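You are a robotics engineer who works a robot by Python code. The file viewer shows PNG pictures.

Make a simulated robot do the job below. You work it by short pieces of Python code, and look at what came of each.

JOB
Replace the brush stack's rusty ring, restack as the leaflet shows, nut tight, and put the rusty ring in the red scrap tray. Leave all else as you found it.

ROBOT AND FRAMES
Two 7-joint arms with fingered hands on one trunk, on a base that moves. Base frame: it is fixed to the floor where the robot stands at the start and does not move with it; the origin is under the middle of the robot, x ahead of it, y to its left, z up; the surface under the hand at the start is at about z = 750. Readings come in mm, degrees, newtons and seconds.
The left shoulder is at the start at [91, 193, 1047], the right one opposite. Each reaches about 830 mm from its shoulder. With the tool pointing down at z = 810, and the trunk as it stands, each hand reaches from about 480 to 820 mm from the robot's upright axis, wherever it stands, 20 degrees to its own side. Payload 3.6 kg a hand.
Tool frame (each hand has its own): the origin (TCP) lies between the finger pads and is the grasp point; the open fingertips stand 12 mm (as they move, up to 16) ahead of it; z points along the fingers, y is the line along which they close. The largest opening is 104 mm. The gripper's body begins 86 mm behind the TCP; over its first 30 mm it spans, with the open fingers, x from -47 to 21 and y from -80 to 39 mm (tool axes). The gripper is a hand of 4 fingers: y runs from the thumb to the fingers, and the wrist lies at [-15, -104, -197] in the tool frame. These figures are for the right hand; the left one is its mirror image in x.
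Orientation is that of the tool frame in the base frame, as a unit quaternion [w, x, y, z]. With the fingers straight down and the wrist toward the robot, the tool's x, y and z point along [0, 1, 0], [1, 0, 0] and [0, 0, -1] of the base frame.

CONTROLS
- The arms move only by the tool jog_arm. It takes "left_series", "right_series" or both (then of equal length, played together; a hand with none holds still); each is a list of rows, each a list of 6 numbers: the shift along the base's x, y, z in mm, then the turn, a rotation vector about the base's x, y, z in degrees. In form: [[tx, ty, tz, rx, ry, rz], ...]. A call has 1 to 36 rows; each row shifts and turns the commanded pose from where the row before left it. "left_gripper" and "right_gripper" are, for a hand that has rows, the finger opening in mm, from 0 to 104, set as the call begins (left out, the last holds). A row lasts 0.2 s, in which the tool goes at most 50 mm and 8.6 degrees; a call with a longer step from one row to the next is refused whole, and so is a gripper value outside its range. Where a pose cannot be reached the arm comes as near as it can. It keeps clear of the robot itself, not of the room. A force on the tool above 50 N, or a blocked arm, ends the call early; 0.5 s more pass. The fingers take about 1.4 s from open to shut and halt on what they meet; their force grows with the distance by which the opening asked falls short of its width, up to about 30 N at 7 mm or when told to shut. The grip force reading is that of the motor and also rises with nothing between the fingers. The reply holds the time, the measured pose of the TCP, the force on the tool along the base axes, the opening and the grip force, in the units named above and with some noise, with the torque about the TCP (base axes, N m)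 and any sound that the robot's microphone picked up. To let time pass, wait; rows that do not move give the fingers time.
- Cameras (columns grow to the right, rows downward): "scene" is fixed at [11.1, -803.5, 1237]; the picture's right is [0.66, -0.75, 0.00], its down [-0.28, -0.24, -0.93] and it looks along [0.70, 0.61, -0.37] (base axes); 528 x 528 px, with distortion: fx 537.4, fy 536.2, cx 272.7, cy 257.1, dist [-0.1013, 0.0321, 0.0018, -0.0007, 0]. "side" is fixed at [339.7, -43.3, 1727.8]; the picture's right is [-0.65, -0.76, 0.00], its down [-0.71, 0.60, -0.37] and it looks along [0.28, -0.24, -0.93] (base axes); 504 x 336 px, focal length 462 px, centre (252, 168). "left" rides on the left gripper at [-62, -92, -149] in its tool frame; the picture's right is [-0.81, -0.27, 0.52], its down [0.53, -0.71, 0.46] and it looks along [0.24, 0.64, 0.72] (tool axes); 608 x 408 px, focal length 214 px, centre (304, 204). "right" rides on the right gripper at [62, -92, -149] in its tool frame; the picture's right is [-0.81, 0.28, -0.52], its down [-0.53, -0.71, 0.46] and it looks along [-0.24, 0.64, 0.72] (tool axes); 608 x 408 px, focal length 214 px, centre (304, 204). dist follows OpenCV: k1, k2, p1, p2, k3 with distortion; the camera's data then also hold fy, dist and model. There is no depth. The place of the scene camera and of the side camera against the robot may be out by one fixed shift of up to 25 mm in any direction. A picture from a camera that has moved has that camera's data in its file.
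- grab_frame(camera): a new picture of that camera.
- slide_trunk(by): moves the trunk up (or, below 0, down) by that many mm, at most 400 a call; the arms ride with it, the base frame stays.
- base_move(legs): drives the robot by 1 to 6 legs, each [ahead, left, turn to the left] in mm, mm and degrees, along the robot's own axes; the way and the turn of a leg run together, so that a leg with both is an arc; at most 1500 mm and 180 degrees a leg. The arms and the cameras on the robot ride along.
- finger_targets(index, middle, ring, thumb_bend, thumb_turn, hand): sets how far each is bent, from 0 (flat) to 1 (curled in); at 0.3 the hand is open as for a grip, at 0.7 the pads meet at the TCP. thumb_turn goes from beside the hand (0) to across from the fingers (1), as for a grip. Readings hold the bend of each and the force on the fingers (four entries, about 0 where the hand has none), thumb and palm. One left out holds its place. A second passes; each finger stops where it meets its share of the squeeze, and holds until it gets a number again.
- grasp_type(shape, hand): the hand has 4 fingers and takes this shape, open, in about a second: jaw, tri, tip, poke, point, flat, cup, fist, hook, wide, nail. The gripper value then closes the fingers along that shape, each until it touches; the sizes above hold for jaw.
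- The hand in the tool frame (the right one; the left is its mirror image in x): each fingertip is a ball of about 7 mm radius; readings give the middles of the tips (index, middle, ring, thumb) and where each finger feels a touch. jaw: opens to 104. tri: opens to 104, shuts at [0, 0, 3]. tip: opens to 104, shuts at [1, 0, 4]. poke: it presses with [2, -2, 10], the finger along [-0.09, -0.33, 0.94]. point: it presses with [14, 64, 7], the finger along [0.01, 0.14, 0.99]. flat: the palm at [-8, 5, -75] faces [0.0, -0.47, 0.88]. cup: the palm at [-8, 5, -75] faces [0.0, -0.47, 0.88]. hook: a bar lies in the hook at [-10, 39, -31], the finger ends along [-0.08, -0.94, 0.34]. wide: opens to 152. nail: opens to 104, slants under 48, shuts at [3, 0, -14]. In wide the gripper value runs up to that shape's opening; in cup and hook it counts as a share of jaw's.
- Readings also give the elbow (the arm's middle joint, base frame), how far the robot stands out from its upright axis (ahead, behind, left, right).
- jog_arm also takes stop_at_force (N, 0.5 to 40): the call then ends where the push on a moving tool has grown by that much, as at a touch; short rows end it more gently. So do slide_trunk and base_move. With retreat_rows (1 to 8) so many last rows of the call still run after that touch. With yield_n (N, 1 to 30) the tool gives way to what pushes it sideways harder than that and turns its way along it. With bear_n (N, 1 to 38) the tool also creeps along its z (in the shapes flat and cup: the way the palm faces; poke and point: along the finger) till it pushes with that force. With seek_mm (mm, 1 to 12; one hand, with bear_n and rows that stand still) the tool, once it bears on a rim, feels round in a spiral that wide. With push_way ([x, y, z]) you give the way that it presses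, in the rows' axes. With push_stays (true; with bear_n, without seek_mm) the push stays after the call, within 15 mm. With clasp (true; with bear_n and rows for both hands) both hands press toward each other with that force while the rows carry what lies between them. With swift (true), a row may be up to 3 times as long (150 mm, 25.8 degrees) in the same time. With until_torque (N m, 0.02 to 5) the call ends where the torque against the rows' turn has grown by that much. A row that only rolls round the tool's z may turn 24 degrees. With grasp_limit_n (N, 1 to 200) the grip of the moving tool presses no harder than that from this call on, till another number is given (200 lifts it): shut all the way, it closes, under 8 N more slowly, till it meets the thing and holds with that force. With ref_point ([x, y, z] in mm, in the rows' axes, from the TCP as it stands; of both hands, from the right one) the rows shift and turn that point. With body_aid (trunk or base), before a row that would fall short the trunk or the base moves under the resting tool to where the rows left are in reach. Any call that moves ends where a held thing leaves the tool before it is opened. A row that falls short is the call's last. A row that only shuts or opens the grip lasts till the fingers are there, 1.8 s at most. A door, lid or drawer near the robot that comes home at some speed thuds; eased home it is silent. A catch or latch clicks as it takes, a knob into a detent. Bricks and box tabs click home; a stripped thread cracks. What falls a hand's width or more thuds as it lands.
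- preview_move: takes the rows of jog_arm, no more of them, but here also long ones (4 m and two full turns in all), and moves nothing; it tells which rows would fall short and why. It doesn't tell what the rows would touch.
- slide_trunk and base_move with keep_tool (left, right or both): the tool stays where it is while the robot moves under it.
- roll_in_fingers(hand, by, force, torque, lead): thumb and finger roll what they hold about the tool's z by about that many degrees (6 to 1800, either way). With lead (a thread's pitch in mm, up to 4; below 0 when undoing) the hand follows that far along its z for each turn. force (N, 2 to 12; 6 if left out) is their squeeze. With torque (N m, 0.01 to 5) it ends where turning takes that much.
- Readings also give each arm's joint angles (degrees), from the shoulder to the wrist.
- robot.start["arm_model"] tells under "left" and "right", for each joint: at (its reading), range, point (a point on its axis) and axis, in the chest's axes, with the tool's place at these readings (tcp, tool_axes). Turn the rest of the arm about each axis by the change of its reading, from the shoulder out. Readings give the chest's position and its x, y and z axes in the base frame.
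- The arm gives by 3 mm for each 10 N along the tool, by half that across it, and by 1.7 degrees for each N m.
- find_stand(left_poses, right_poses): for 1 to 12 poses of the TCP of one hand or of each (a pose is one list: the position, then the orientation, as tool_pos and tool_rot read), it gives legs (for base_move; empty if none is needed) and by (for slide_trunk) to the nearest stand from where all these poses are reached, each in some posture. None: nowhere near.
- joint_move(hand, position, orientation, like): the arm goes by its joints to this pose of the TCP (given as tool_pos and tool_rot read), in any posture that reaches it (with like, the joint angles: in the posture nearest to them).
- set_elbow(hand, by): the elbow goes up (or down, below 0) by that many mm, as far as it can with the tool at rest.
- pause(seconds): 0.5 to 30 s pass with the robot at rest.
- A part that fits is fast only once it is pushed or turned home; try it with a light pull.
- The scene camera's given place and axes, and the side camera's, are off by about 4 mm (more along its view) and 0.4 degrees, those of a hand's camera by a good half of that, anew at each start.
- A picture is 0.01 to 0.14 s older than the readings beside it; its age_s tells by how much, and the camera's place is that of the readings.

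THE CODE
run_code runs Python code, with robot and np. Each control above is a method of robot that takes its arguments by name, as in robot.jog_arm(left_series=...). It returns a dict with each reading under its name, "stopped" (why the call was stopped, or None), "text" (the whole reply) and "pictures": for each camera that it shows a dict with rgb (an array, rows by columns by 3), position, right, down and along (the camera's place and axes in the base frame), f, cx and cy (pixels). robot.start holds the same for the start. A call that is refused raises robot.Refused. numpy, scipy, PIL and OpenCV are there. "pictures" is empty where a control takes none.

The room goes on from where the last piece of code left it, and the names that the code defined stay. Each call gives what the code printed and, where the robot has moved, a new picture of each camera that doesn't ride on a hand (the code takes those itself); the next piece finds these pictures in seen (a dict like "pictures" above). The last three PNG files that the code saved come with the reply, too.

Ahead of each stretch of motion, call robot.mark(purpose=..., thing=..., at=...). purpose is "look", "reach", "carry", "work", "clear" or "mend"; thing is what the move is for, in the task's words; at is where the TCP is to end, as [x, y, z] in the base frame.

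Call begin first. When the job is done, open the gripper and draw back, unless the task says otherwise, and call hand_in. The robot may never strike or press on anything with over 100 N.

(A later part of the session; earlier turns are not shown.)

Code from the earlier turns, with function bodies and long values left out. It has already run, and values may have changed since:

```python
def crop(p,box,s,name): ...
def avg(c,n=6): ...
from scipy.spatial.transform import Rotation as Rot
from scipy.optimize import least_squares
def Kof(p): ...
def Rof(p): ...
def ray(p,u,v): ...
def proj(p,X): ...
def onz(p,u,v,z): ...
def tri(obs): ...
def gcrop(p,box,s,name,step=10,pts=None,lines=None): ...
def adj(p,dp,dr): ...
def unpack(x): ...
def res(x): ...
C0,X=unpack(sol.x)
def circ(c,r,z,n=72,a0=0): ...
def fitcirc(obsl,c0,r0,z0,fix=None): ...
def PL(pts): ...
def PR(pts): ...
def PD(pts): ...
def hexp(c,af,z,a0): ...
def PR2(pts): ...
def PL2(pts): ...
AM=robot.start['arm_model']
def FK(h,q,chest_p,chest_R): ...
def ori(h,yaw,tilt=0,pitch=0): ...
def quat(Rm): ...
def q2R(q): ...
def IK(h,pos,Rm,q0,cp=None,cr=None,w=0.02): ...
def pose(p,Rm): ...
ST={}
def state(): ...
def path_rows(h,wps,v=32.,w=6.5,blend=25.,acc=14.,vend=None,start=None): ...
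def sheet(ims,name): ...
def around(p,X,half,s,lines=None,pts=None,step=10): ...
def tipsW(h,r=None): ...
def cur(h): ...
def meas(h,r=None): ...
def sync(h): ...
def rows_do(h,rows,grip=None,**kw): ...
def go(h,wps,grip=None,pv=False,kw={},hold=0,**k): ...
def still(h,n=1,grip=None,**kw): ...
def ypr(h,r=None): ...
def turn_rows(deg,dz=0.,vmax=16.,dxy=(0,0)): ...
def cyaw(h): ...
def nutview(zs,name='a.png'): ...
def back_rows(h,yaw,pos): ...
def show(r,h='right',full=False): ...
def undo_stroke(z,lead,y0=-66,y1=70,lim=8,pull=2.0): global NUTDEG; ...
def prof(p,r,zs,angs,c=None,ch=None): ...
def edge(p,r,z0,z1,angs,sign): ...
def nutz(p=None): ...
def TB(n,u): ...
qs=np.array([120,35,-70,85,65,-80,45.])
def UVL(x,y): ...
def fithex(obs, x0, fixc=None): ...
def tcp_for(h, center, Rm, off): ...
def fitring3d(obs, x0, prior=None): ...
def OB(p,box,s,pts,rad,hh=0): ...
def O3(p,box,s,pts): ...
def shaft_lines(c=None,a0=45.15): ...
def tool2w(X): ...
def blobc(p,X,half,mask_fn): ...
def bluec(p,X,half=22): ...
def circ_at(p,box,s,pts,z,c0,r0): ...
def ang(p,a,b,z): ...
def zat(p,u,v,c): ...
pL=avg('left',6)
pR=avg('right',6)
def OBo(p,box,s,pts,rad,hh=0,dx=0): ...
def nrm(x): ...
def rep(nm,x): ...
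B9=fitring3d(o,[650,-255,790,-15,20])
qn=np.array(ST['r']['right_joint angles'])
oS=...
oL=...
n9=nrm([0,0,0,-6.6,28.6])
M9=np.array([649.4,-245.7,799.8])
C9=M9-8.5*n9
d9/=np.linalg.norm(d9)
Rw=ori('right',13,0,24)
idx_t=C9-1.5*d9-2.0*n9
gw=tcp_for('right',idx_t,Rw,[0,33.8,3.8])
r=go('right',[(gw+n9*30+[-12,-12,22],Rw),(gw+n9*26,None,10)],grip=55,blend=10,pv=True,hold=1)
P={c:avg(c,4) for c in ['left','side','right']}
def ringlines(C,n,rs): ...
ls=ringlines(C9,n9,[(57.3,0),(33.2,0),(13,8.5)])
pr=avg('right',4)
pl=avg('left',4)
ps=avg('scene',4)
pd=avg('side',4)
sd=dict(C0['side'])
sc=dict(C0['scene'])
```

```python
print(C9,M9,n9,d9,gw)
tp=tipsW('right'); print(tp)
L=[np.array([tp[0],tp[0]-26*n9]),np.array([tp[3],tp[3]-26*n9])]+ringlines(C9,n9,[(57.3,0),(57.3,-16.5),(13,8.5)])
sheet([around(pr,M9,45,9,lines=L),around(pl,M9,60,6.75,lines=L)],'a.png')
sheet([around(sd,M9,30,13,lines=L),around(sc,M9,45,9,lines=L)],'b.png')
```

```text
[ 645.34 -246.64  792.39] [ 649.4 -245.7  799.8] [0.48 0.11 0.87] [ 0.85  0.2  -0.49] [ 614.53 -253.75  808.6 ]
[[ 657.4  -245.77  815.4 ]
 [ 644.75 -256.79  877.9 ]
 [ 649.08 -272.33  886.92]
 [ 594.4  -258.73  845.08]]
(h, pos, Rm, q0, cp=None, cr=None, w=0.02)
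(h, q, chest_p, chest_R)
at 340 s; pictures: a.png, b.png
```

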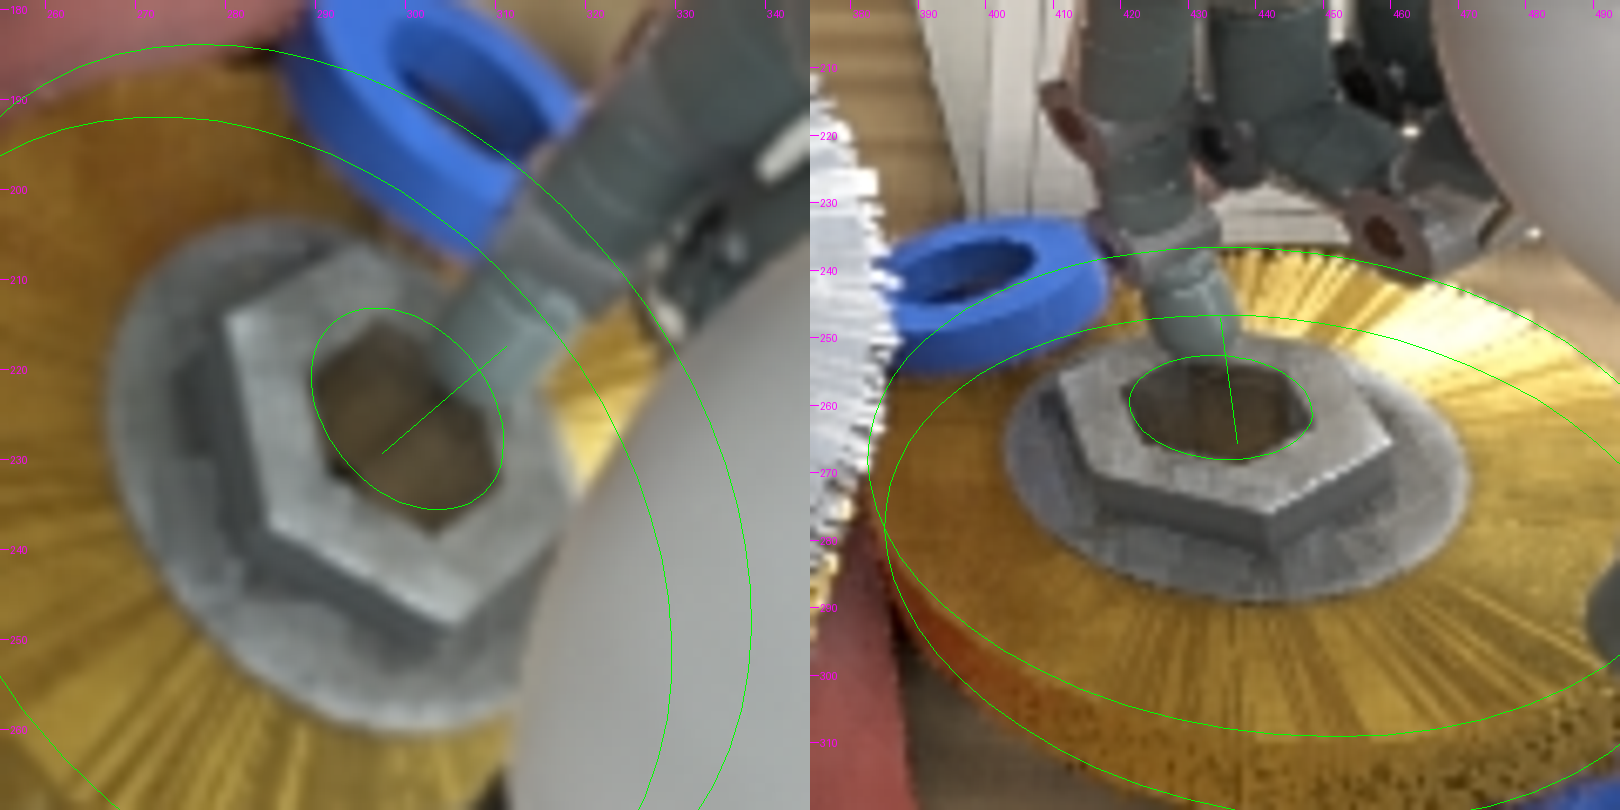

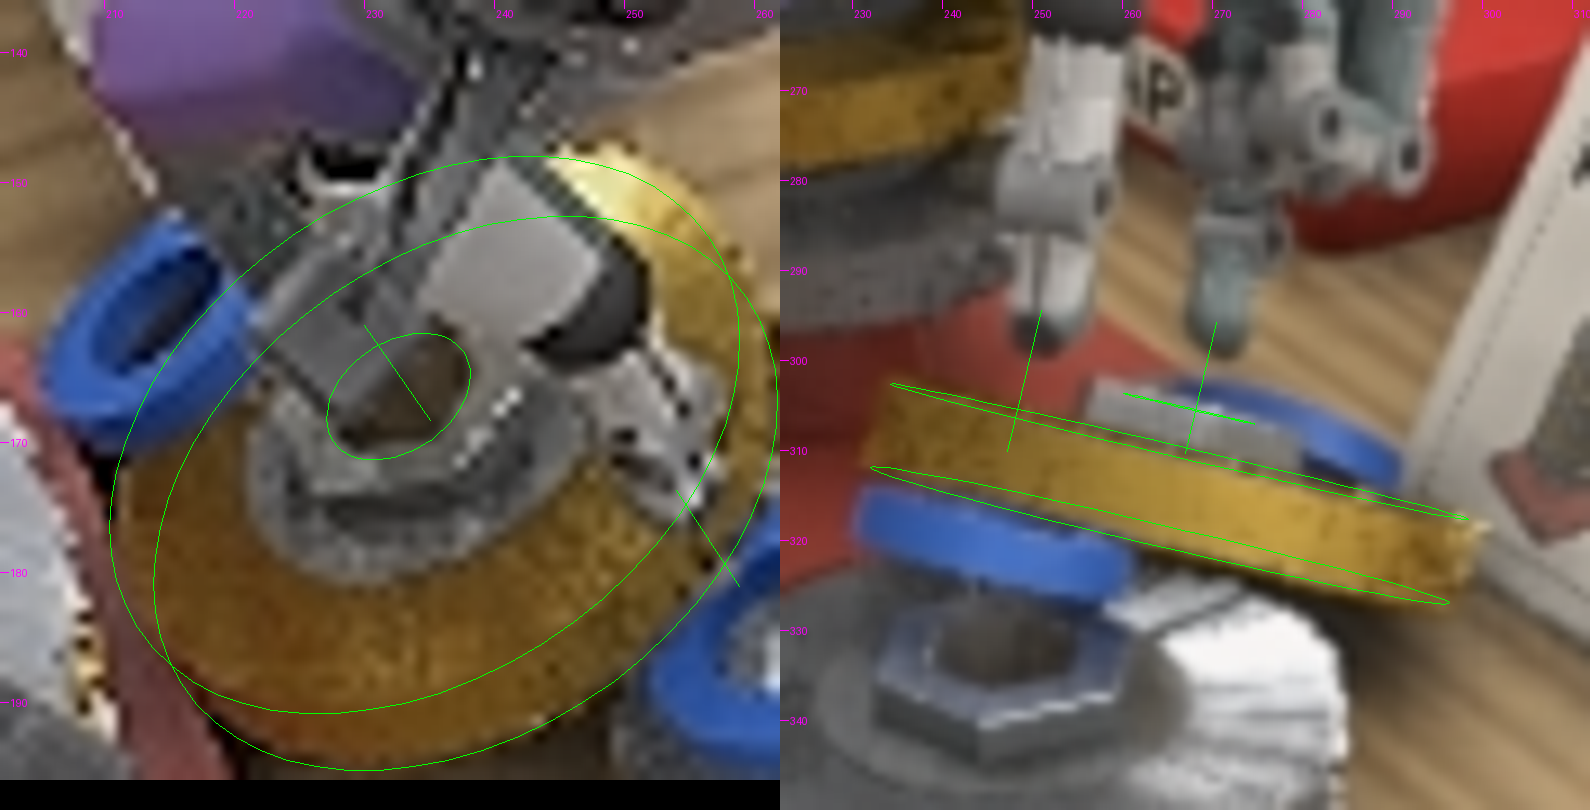

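```python
def boxof(p,X,half):
    u,v=proj(p,X)[0]; return (int(u-half),int(v-half))
def onplane(p,u,v,c,n):
    d=ray(p,u,v); o=np.array(p['position']); return o+d*((c-o)@n)/(d@n)
e2=np.cross(n9,d9)
for p,half,s,off,pts in [(pr,45,9,0,[(228,318),(272,525),(453,622),(355,245)]),(pl,60,6.75,810,[(1058,378),(1100,474),(1272,512),(1392,441)])]:
    b=boxof(p,M9,half); Q=np.array([onplane(p,b[0]+(x-off)/s,b[1]+y/s,M9,n9)-M9 for x,y in pts]); q=np.c_[Q@d9,Q@e2]
    a0=np.degrees(np.arctan2(q[:,1],q[:,0])); 
    f=lambda x: (q-(x[:2]+x[2]*np.c_[np.cos(np.radians(x[3]+60*np.round((a0-a0[0])/60))),np.sin(np.radians(x[3]+60*np.round((a0-a0[0])/60)))])).ravel()
    s_=least_squares(f,[0,0,24,a0[0]]); print(np.round(s_.x,1), 'hex rel. to dip dir',s_.x[3]%60,np.abs(s_.fun).max())
# nut position
sheet([around(sd,[508,-103,766],20,15,lines=[circ((510.3,-103.6),20,766.7)]),around(pr,[508,-103,766],50,6,lines=[circ((508,-103),20,766.7)])],'a.png')
qr=np.array(ST['r']['right_joint angles']); ql=np.array(ST['r']['left_joint angles'])
for yaw in (-10,0,13,25,40):
    Rm=ori('right',yaw,0,-5.5); pos=np.array([508-35*np.cos(np.radians(yaw)),-103-35*np.sin(np.radians(yaw)),783])
    q,e,el=IK('right',pos,Rm,qr); print('R',yaw,np.round(q),round(e,1),np.round(el))
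for yaw in (-5,5,15,25):
    Rm=ori('left',yaw,23,-0.5); pos=tcp_for('left',[508,-103,771.2],Rm,[-3.5,3.5,2])
    q,e,el=IK('left',pos,Rm,ql); print('L',yaw,np.round(q),round(e,1),np.round(el))
for yaw in (-15,0,10):
    Rm=ori('right',yaw,23,-0.5); pos=tcp_for('right',[508,-103,771.2],Rm,[3.5,3.5,2])
    q,e,el=IK('right',pos,Rm,qr); print('RT',yaw,np.round(q),round(e,1),np.round(el))
print(AM['right']['range'],AM['left']['range'])
```

```text
[-2.8 -0.  23.9 92. ] hex rel. to dip dir 31.976372504019523 0.56082366822675
[-0.1  0.7 24.3 33. ] hex rel. to dip dir 33.033657883273214 0.45682965446539114
R -10 [ 122.   41. -103.  134.   36.  -93.  107.] 0.1 [[  92. -126. 1046.]
 [  92. -194. 1046.]
 [ 163. -254. 1041.]
 [ 347. -375. 1022.]
 [ 367. -283. 1001.]
 [ 350.  -90.  969.]
 [ 387.  -97.  929.]]
R 0 [113.  48. -95. 136.  32. -87.  92.] 0.1 [[  92. -126. 1046.]
 [  92. -194. 1046.]
 [ 154. -263. 1033.]
 [ 318. -404.  995.]
 [ 348. -313.  981.]
 [ 350. -118.  969.]
 [ 387. -118.  929.]]
R 13 [103.  55. -82. 136.  33. -76.  72.] 0.1 [[  92. -126. 1046.]
 [  92. -194. 1046.]
 [ 142. -270. 1025.]
 [ 281. -432.  970.]
 [ 324. -346.  964.]
 [ 358. -153.  969.]
 [ 394. -145.  929.]]
R 25 [ 95.  59. -72. 134.  40. -65.  53.] 0.1 [[  92. -126. 1046.]
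 [  92. -194. 1046.]
 [ 133. -274. 1022.]
 [ 254. -448.  959.]
 [ 310. -369.  957.]
 [ 371. -183.  969.]
 [ 405. -168.  929.]]
R 40 [ 89.  62. -64. 128.  55. -56.  27.] 0.0 [[  92. -126. 1046.]
 [  92. -194. 1046.]
 [ 128. -276. 1020.]
 [ 236. -456.  954.]
 [ 305. -388.  953.]
 [ 397. -216.  969.]
 [ 425. -192.  929.]]
L -5 [ 99.  23. -81. 113.  32. -73.  92.] 0.0 [[  92.  124. 1046.]
 [  92.  192. 1046.]
 [ 170.  228. 1008.]
 [ 363.  286.  919.]
 [ 395.  195.  920.]
 [ 407.    1.  946.]
 [ 439.  -19.  906.]]
L 5 [102.  20. -85. 114.  28. -80. 106.] 0.0 [[  92.  124. 1046.]
 [  92.  192. 1046.]
 [ 173.  223. 1011.]
 [ 372.  270.  928.]
 [ 396.  177.  927.]
 [ 391.  -18.  946.]
 [ 425.  -32.  906.]]
L 15 [106.  16. -90. 113.  28. -88. 119.] 0.0 [[  92.  124. 1046.]
 [  92.  192. 1046.]
 [ 177.  217. 1016.]
 [ 382.  250.  943.]
 [ 399.  155.  937.]
 [ 378.  -40.  946.]
 [ 414.  -48.  906.]]
L 25 [110.  11. -94. 111.  31. -95. 132.] 0.0 [[  92.  124. 1046.]
 [  92.  192. 1046.]
 [ 181.  210. 1022.]
 [ 392.  225.  961.]
 [ 403.  129.  951.]
 [ 369.  -63.  946.]
 [ 406.  -65.  906.]]
RT -15 [ 90.  55. -71. 131.  30. -73.  99.] 0.0 [[  92. -126. 1046.]
 [  92. -194. 1046.]
 [ 136. -270. 1014.]
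 [ 263. -432.  934.]
 [ 317. -352.  931.]
 [ 378. -166.  946.]
 [ 414. -158.  906.]]
RT 0 [ 86.  58. -65. 127.  41. -60.  78.] 0.0 [[  92. -126. 1046.]
 [  92. -194. 1046.]
 [ 131. -273. 1014.]
 [ 246. -443.  935.]
 [ 311. -373.  932.]
 [ 399. -198.  946.]
 [ 432. -181.  906.]]
RT 10 [ 85.  58. -62. 123.  51. -54.  61.] 0.0 [[  92. -126. 1046.]
 [  92. -194. 1046.]
 [ 130. -273. 1014.]
 [ 242. -446.  936.]
 [ 314. -381.  932.]
 [ 417. -215.  946.]
 [ 447. -193.  906.]]
[[-66.0, 170.0], [-23.0, 147.0], [-147.0, 147.0], [2.0, 144.0], [-164.0, 164.0], [-115.0, 115.0], [-172.0, 172.0]] [[-66.0, 170.0], [-23.0, 147.0], [-147.0, 147.0], [2.0, 144.0], [-164.0, 164.0], [-115.0, 115.0], [-172.0, 172.0]]
at 340 s; pictures: a.png
```

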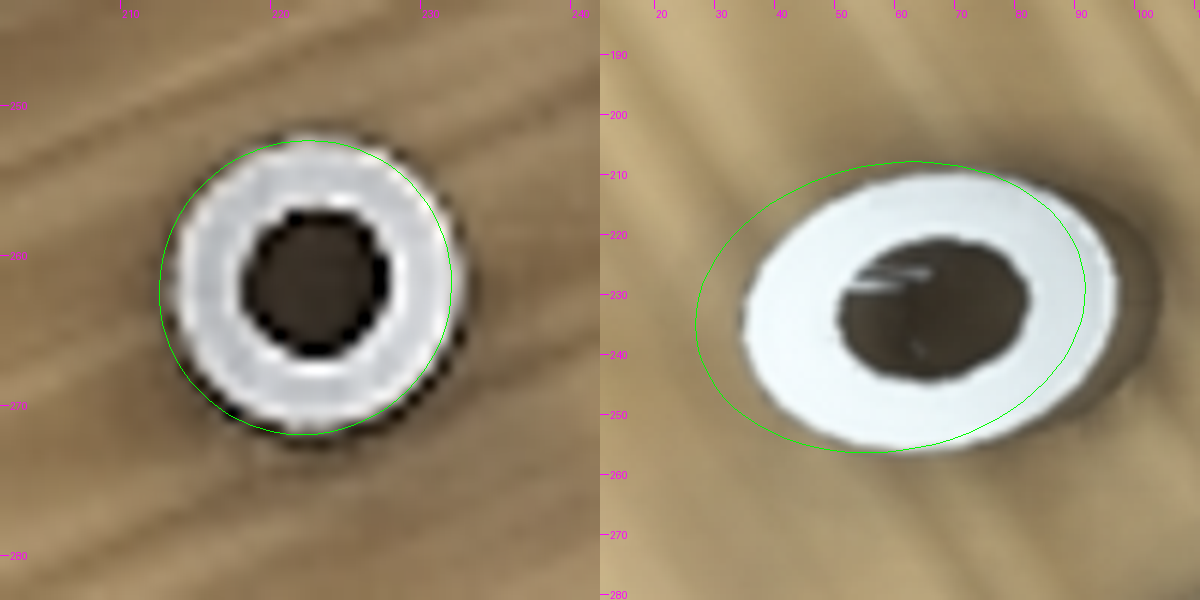

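```python
tgt=gw-1.2*d9+np.array([-0.5,0.3,-1.5])
robot.mark(purpose='mend',thing='brass ring that slid off the pile',at=[float(x) for x in tgt])
r=go('right',[(tgt,None,5)],kw=dict(stop_at_force=3))
print(tipsW('right'))
pr=avg('right',3); pl=avg('left',3); sd['rgb']=avg('side',3)['rgb']; sc['rgb']=avg('scene',3)['rgb']
L=ringlines(C9,n9,[(57.3,0),(57.3,-16.5),(13,8.5)])
sheet([around(pr,M9,90,4.5,lines=L),around(pl,M9,110,3.7,lines=L)],'a.png')
sheet([around(sd,M9,40,10,lines=L),around(sc,M9,45,9,lines=L)],'b.png')
```

```text
t 341.5 pos [612.5, -253.8, 810.4] F [-0.5, 0.0, 0.7] T [0.0, 0.02, -0.01] w 55.1 gf 0.1 ff [0.1, 0.0, 0.0, 0.2, 0.0]     meas-cmd [-0.51 -0.12  2.71] [ 0.24 -0.57 -0.09]
[[ 642.3  -248.27  792.5 ]
 [ 629.65 -259.29  855.  ]
 [ 633.98 -274.83  864.02]
 [ 579.3  -261.23  822.18]]
at 342 s; pictures: scene, side, a.png, b.png
```

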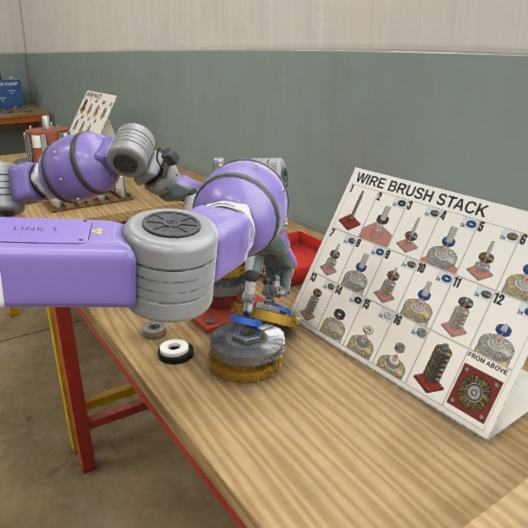

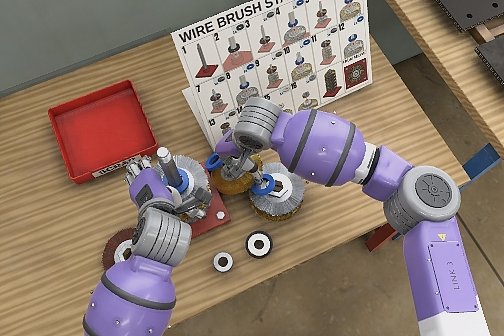

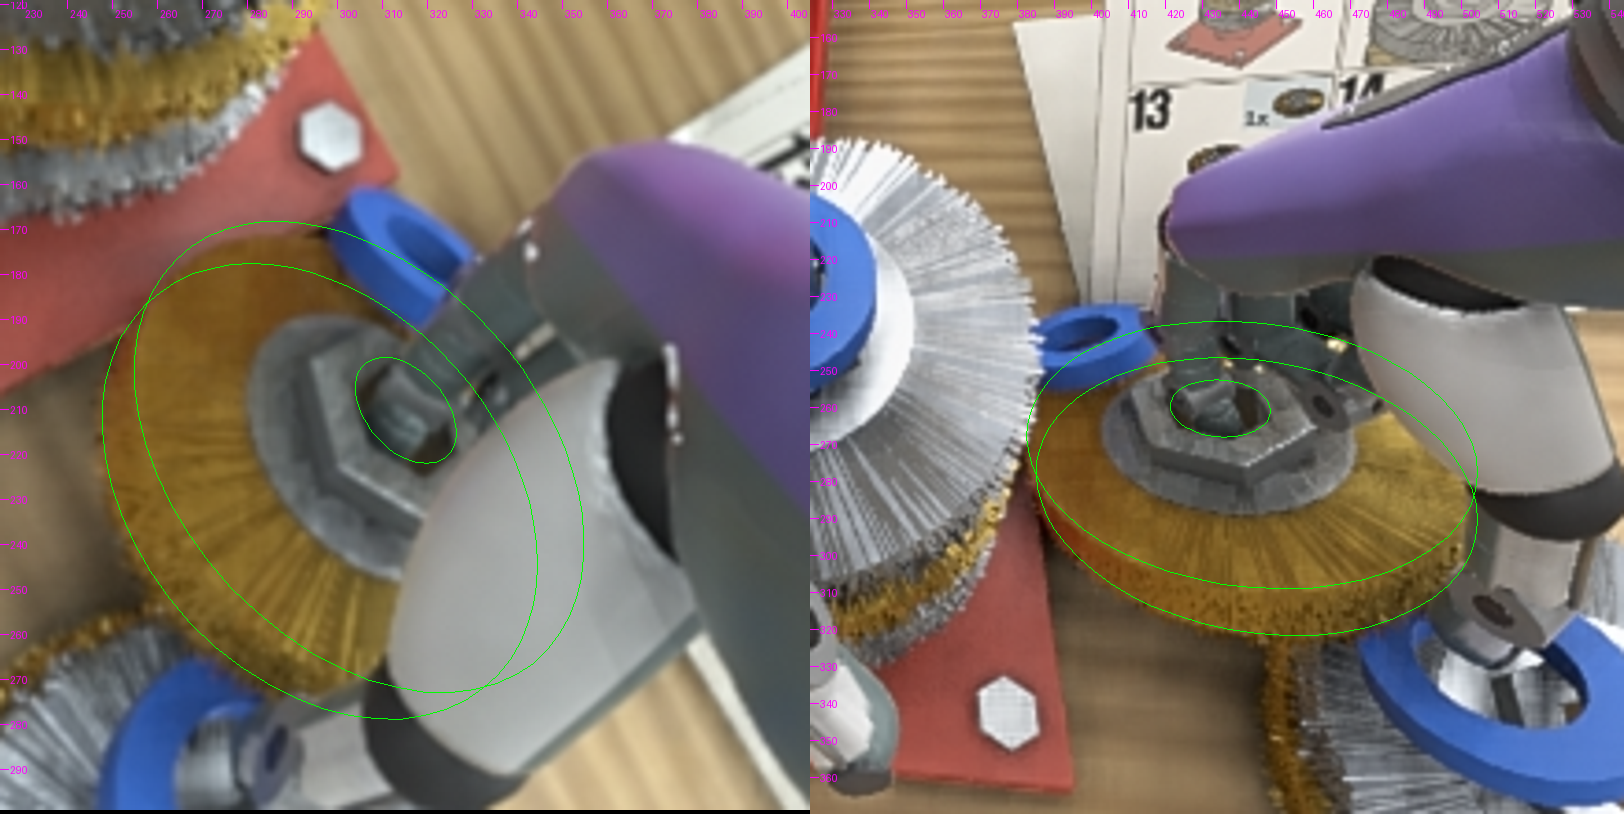

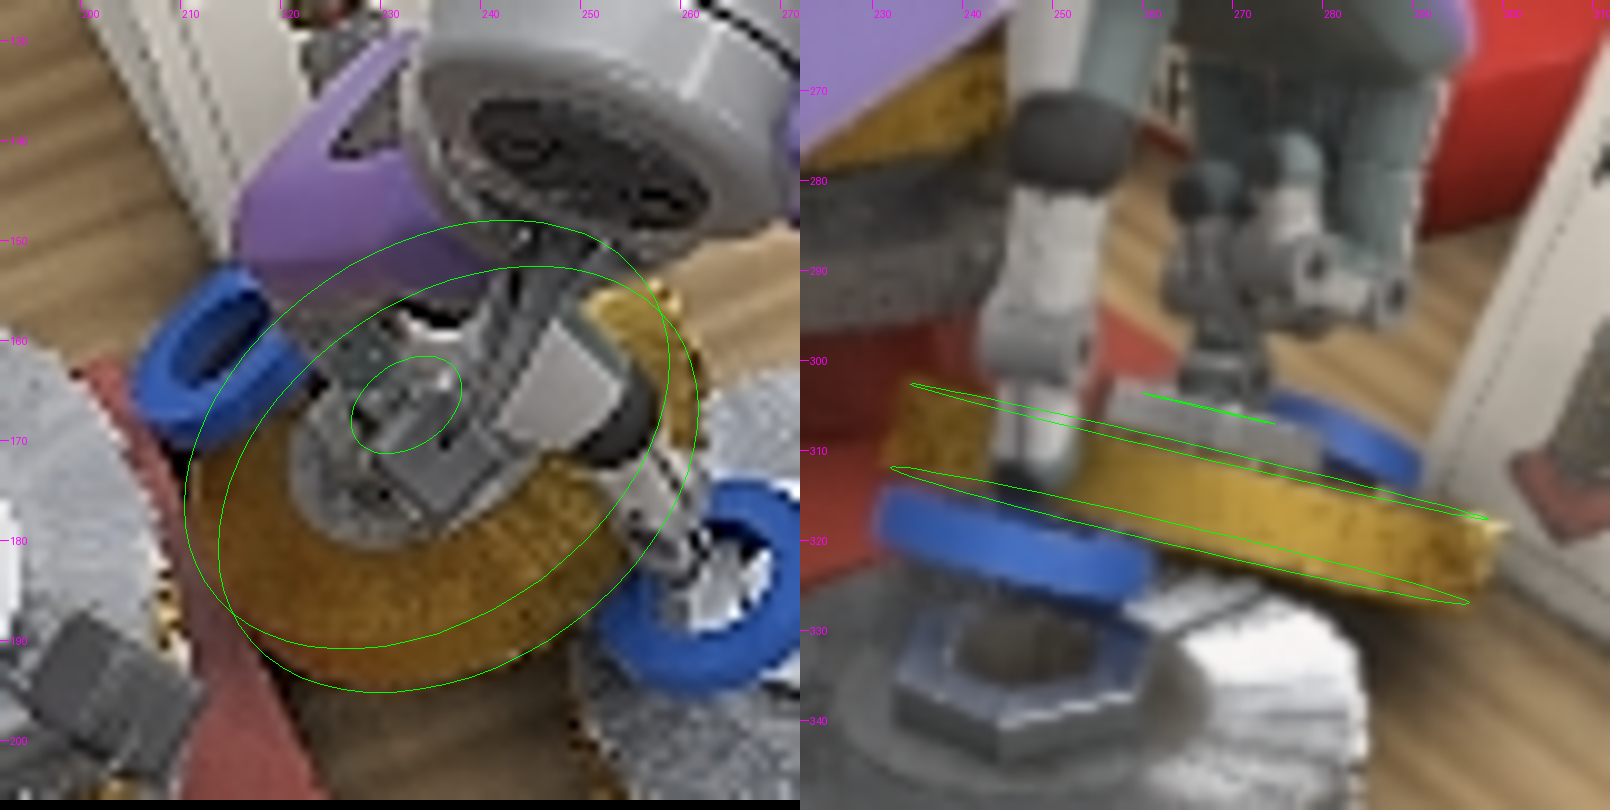

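```python
RtL10=ori('left',10,23,-0.5)
robot.mark(purpose='clear',thing='brush stack',at=[515,60,880])
p,_=cur('left')
r=go('left',[(p+np.array([-9,75,14]),None,25),((615,25,905),None),((515,60,880),RtL10)],pv=True,blend=20)
pl=avg('left',3)
sheet([gcrop(pl,(0,0,608,408),2,None,step=50)],'a.png')
```

```text
11 rows; every row is in reach
t 344.1 pos [511.8, 58.1, 876.0] F [-0.6, -0.5, 0.6] T [-0.01, -0.03, -0.01] w 137.6 gf 0.0 ff [0.0, 0.1, 0.0, 0.0, 0.0]     meas-cmd [-3.2 -1.9 -4. ] [-0.36 -0.22  0.07]
at 344 s; pictures: scene, side, a.png
```

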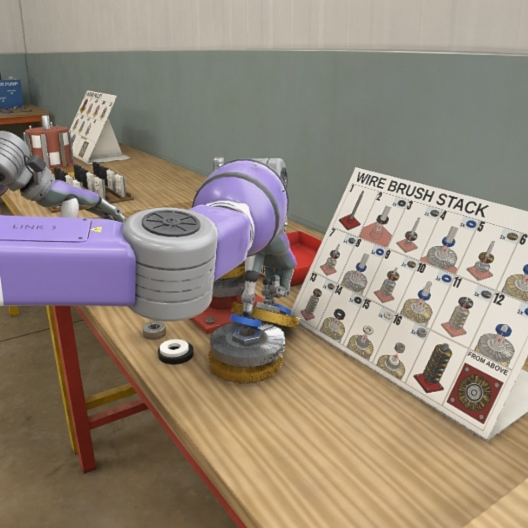

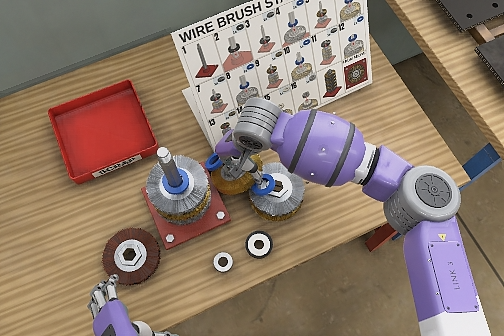

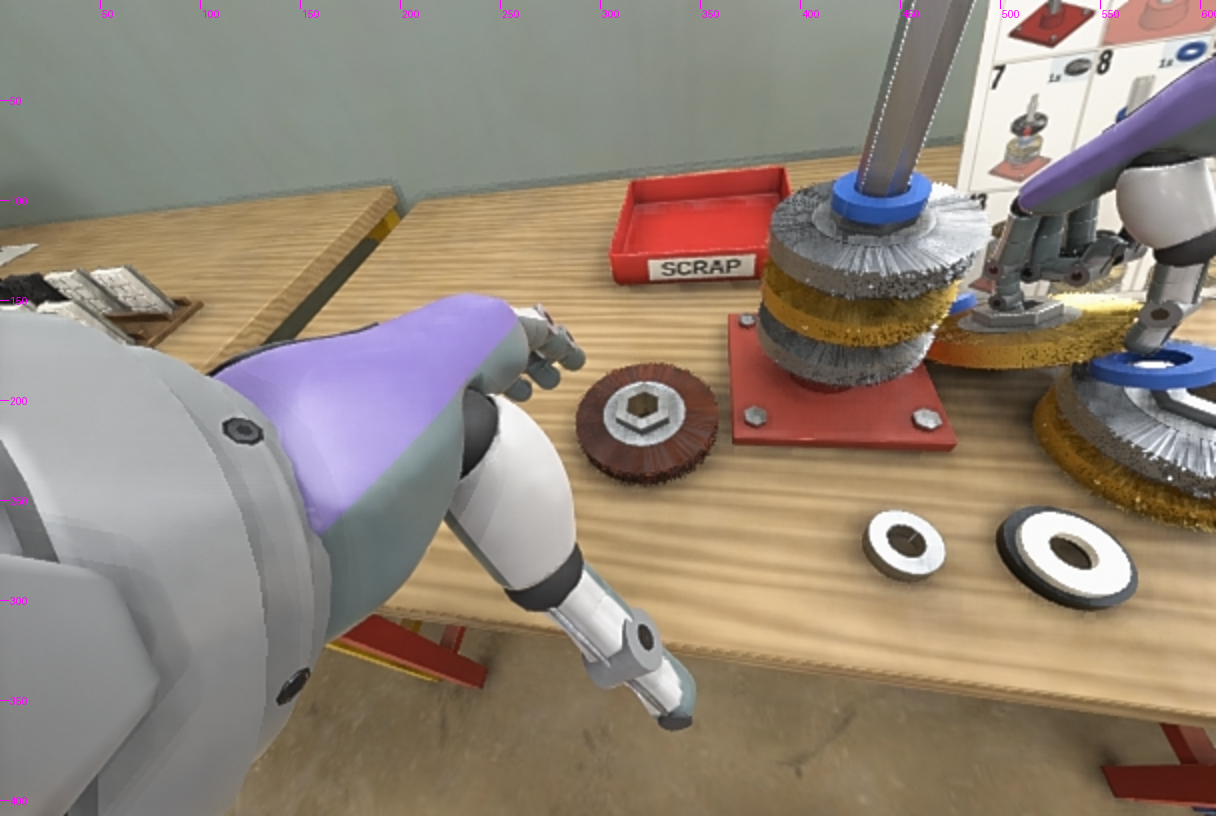

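```python
p,Rm=cur('right')
tgt=p-46*d9+7*n9
robot.mark(purpose='mend',thing='brass ring that slid off the pile',at=[float(x) for x in tgt])
r=still('right',2,grip=0,grasp_limit_n=20)
print(tipsW('right'))
w=r['right_grip_width']
if 36<w<50 and not r['stopped']:
    r=go('right',[(p-8*d9+4*n9,None,5),(tgt,None,9)],blend=5)
pr=avg('right',1); pl=avg('left',1)
sheet([gcrop(pr,(150,80,450,380),2.7,None,step=50),gcrop(pl,(408,80,608,280),4,None,step=50)],'a.png')
```

```text
t 345.8 pos [613.0, -252.9, 810.0] F [-0.1, 0.2, 0.0] T [-0.01, 0.04, 0.0] w 38.6 gf 19.7 ff [18.1, 0.0, 0.0, 17.2, 0.1]     meas-cmd [-0.01  0.78  2.31] [ 0.22 -0.24 -0.01]
[[ 634.92 -248.11  795.44]
 [ 633.04 -257.04  861.01]
 [ 637.35 -273.52  871.01]
 [ 586.93 -258.73  818.57]]
t 347.7 pos [578.5, -261.2, 838.1] F [0.1, 0.3, -4.3] T [-0.02, 0.1, 0.01] w 38.0 gf 20.0 ff [18.8, 0.1, 0.0, 16.4, 0.0]     meas-cmd [1.21 0.73 1.76] [ 0.13 -0.17  0.01]
at 348 s; pictures: scene, side, a.png
```

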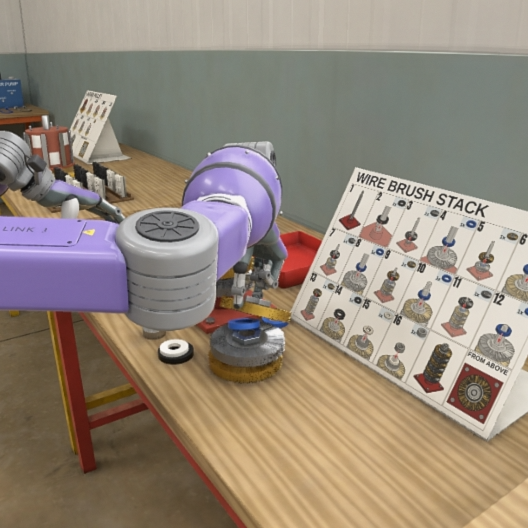

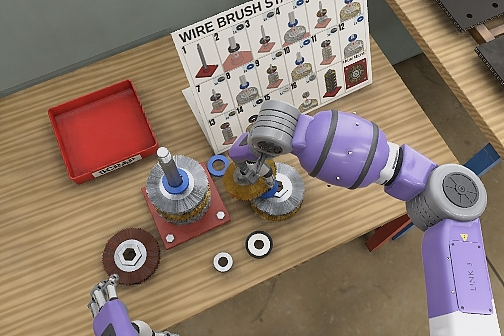

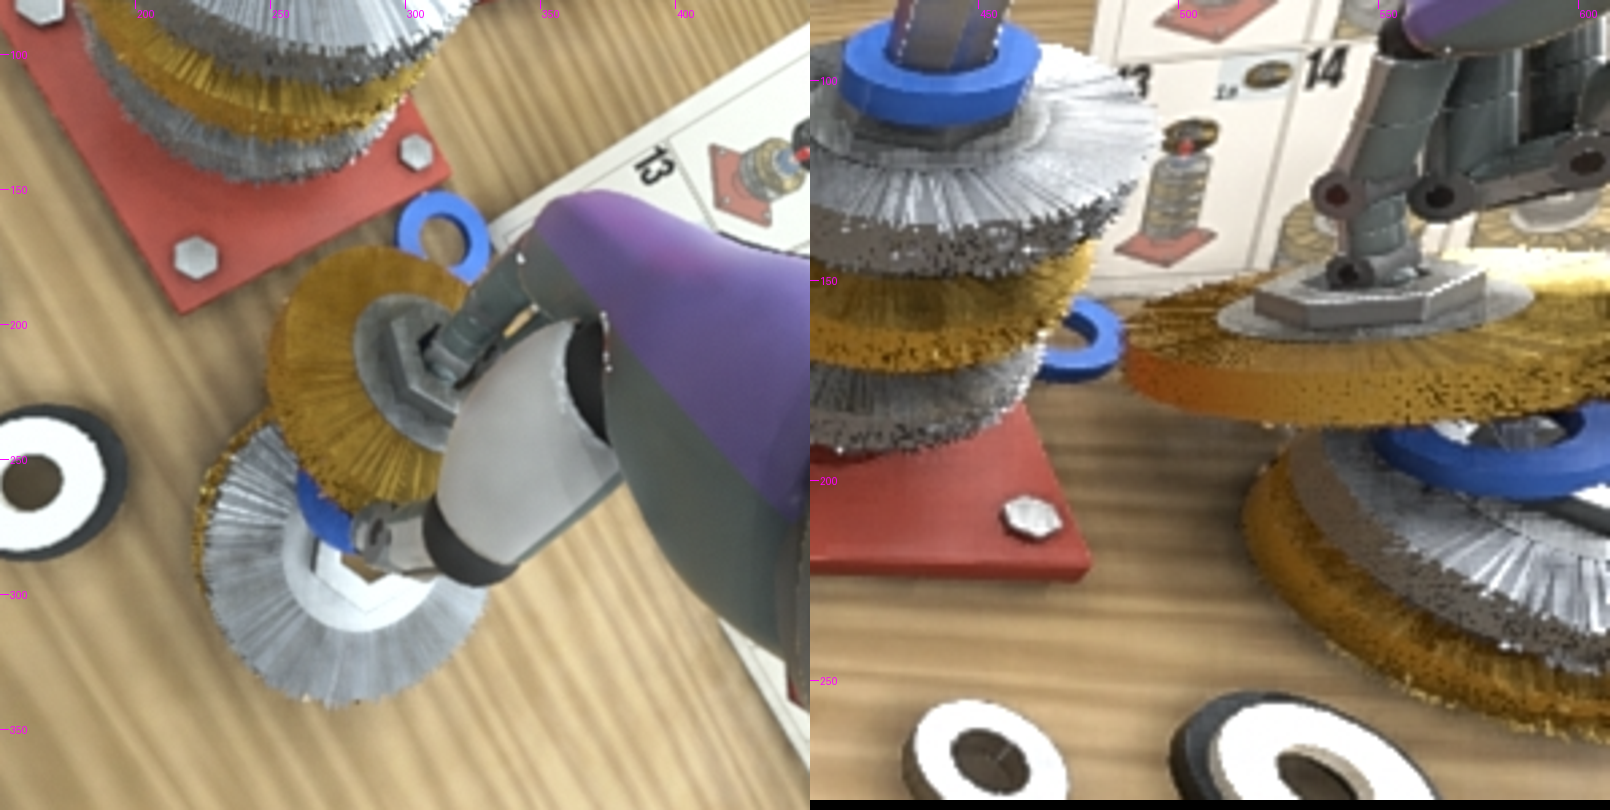

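```python
Pg=np.array([613.0,-252.9,810.0]); _,Rg=meas('right')
cT=Rg.T@(C9-Pg); nT=Rg.T@n9; dT=Rg.T@d9
ax=np.cross(n9,[0,0,1.]); Rl=Rot.from_rotvec(ax/np.linalg.norm(ax)*np.arccos(n9[2])).as_matrix()@cur('right')[1]
Rl=Rot.from_euler('z',2,degrees=True).as_matrix()@Rl
def tcpc(c,Rm): return np.array(c,float)-Rm@cT
p,Rm=cur('right')
Rh=Rot.from_rotvec(Rot.from_matrix(Rl@Rm.T).as_rotvec()*0.6).as_matrix()@Rm
NUT=np.array([508,-105.5])
end=tcpc([*NUT,766.7+16.7+17],Rl)
robot.mark(purpose='mend',thing='brass ring onto the nut as a pedestal',at=[float(x) for x in end])
r=go('right',[(tcpc([585,-252,853],Rh),Rh),(tcpc([515,-195,853],Rl),Rl),(tcpc([*NUT,825],Rl),None),(end,None,12)],v=28,acc=10,blend=25)
pr=avg('right',1); pl=avg('left',1); sd['rgb']=avg('side',1)['rgb']; sc['rgb']=avg('scene',1)['rgb']
P,Rm=meas('right'); Cn=P+Rm@cT; nn=Rm@nT; print(Cn,nn)
L=ringlines(Cn,nn,[(57.3,0),(57.3,-16.5),(13,8.5)])+[circ(NUT,20,766.7),circ(NUT,20,751)]
sheet([around(pr,Cn,90,4.5,lines=L),around(pl,Cn,90,4.5,lines=L)],'a.png')
sheet([around(sd,Cn,40,10,lines=L),around(sc,Cn,55,7.3,lines=L)],'b.png')
```

```text
t 350.7 pos [470.8, -115.1, 802.0] F [0.7, 0.1, -3.5] T [0.0, 0.11, 0.0] w 37.5 gf 20.2 ff [18.3, 0.1, 0.1, 17.7, 0.0]     meas-cmd [-0.83 -1.1   2.27] [ 0.43  0.18 -0.25]
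[ 507.21 -106.77  802.62] [ 0.01 -0.01  1.  ]
at 351 s; pictures: scene, side, a.png, b.png
```

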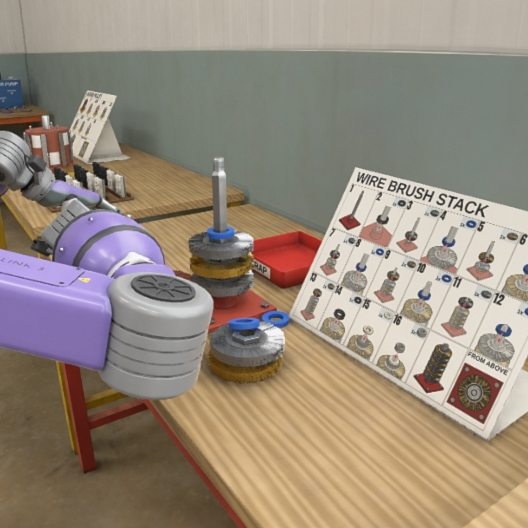

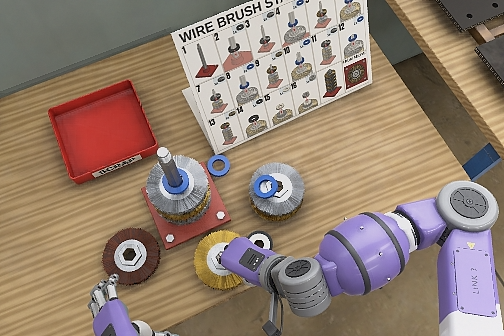

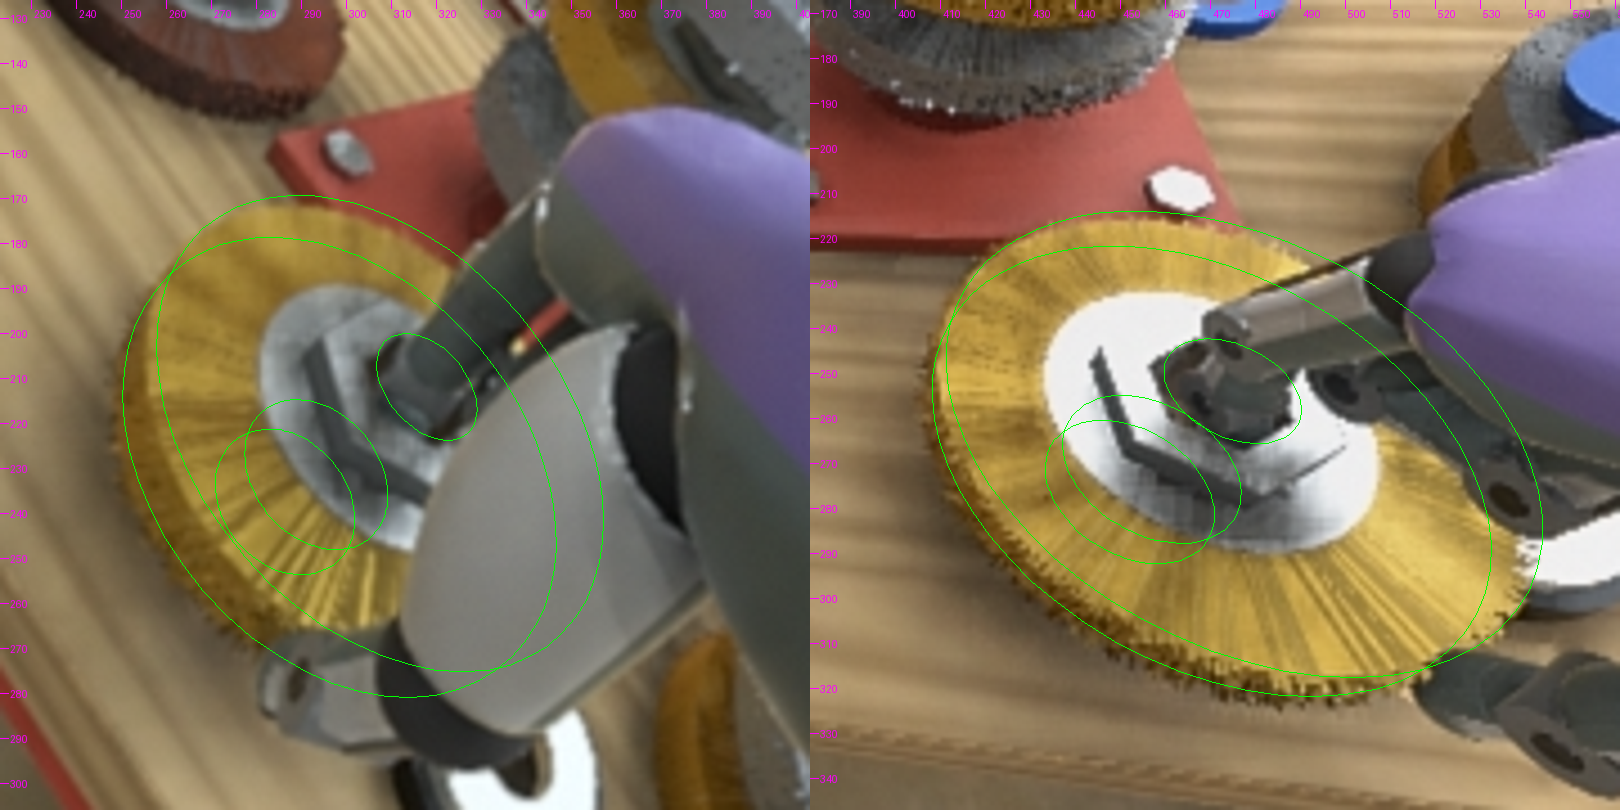

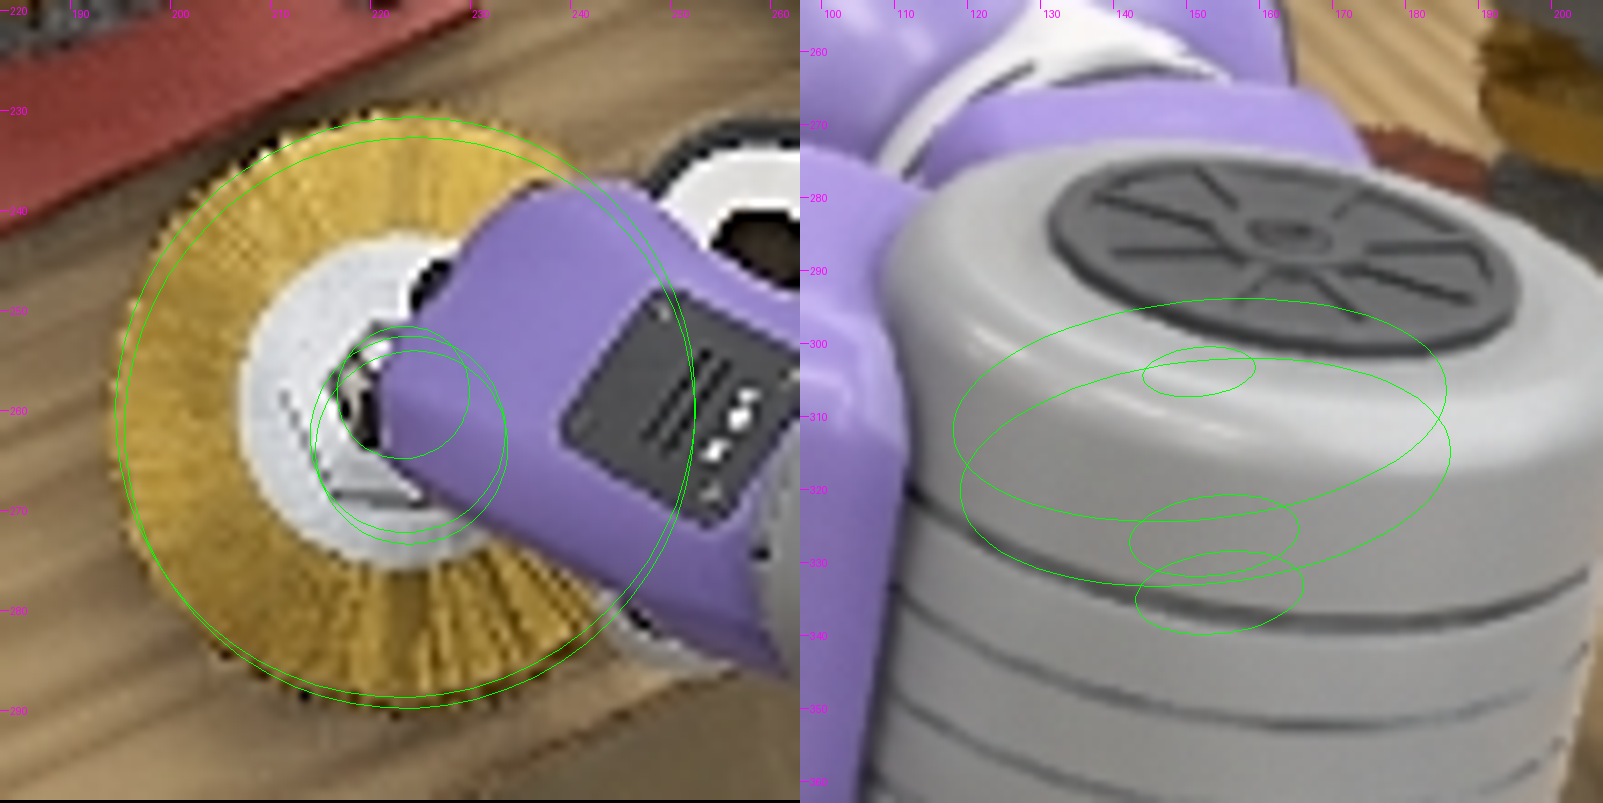

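```python
p,Rm=cur('right')
tgt=p+np.array([0.5,2.5,-22])
robot.mark(purpose='mend',thing='brass ring onto the nut as a pedestal',at=[float(x) for x in tgt])
r=go('right',[(p+np.array([0.5,2.5,-12]),None,5),(tgt,None,2.5)],blend=2,kw=dict(stop_at_force=3.0))
print(r['stopped'])
pr=avg('right',1); pl=avg('left',1)
P,Rm=meas('right'); Cn=P+Rm@cT; nn=Rm@nT; print(Cn,nn)
L=ringlines(Cn,nn,[(57.3,0),(57.3,-16.5),(13,8.5)])
sheet([around(pr,Cn,90,4.5,lines=L),around(pl,Cn,90,4.5,lines=L)],'a.png')
```

```text
t 352.8 pos [472.2, -111.6, 783.3] F [0.4, 0.4, -1.7] T [-0.08, 0.11, 0.01] w 37.3 gf 20.0 ff [18.2, 0.0, 0.0, 18.1, 0.0] ["stopped in row 7 (right hand): the force on the tool changed by as much as was asked; the commanded pose now lies on the row's line, as far along as the tool got"]    meas-cmd [0. 0. 0.] [0. 0. 0.]
stopped in row 7 (right hand): the force on the tool changed by as much as was asked; the commanded pose now lies on the row's line, as far along as the tool got
[ 508.59 -103.22  784.27] [-0. -0.  1.]
at 353 s; pictures: scene, side, a.png
```

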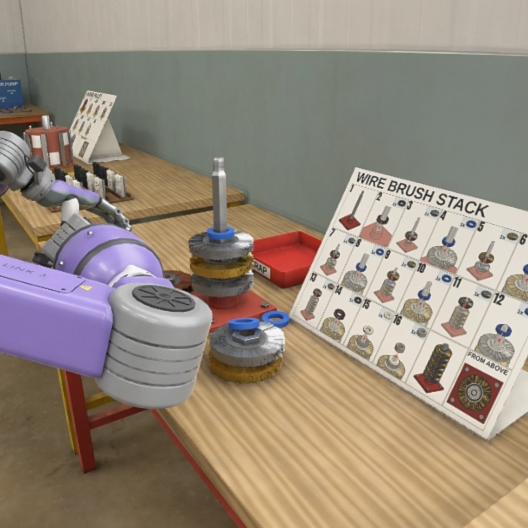

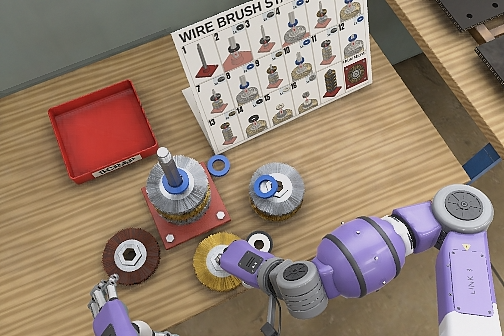

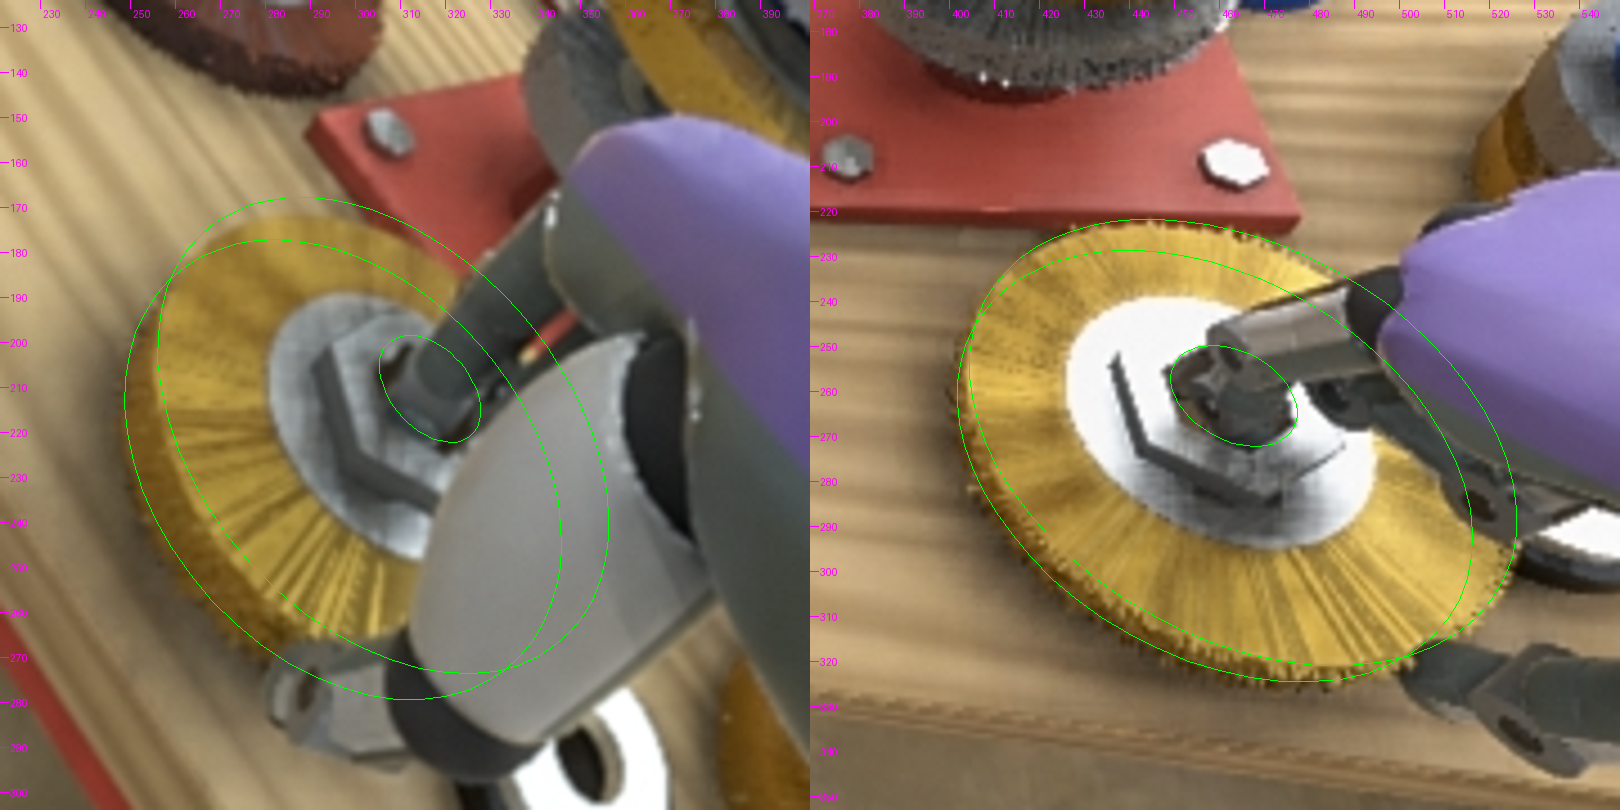

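```python
robot.mark(purpose='clear',thing='brass ring',at=[472,-112,783])
r=still('right',2,grip=52)
sd['rgb']=avg('side',5)['rgb']; sc['rgb']=avg('scene',5)['rgb']; pl=avg('left',3)
sheet([around(sd,[692,-226,762],28,14),around(sd,[560,-280,805],38,10.5)],'a.png')
sheet([around(sc,[620,-250,790],55,9),around(pl,[508,-104,785],80,5)],'b.png')
```

```text
t 354.3 pos [472.2, -111.6, 783.2] F [1.0, -1.0, 1.1] T [0.03, 0.01, 0.02] w 52.3 gf 0.1 ff [0.1, 0.0, 0.1, 0.0, 0.0]     meas-cmd [ 0.   0.  -0.1] [0. 0. 0.]
at 354 s; pictures: scene, side, a.png, b.png
```

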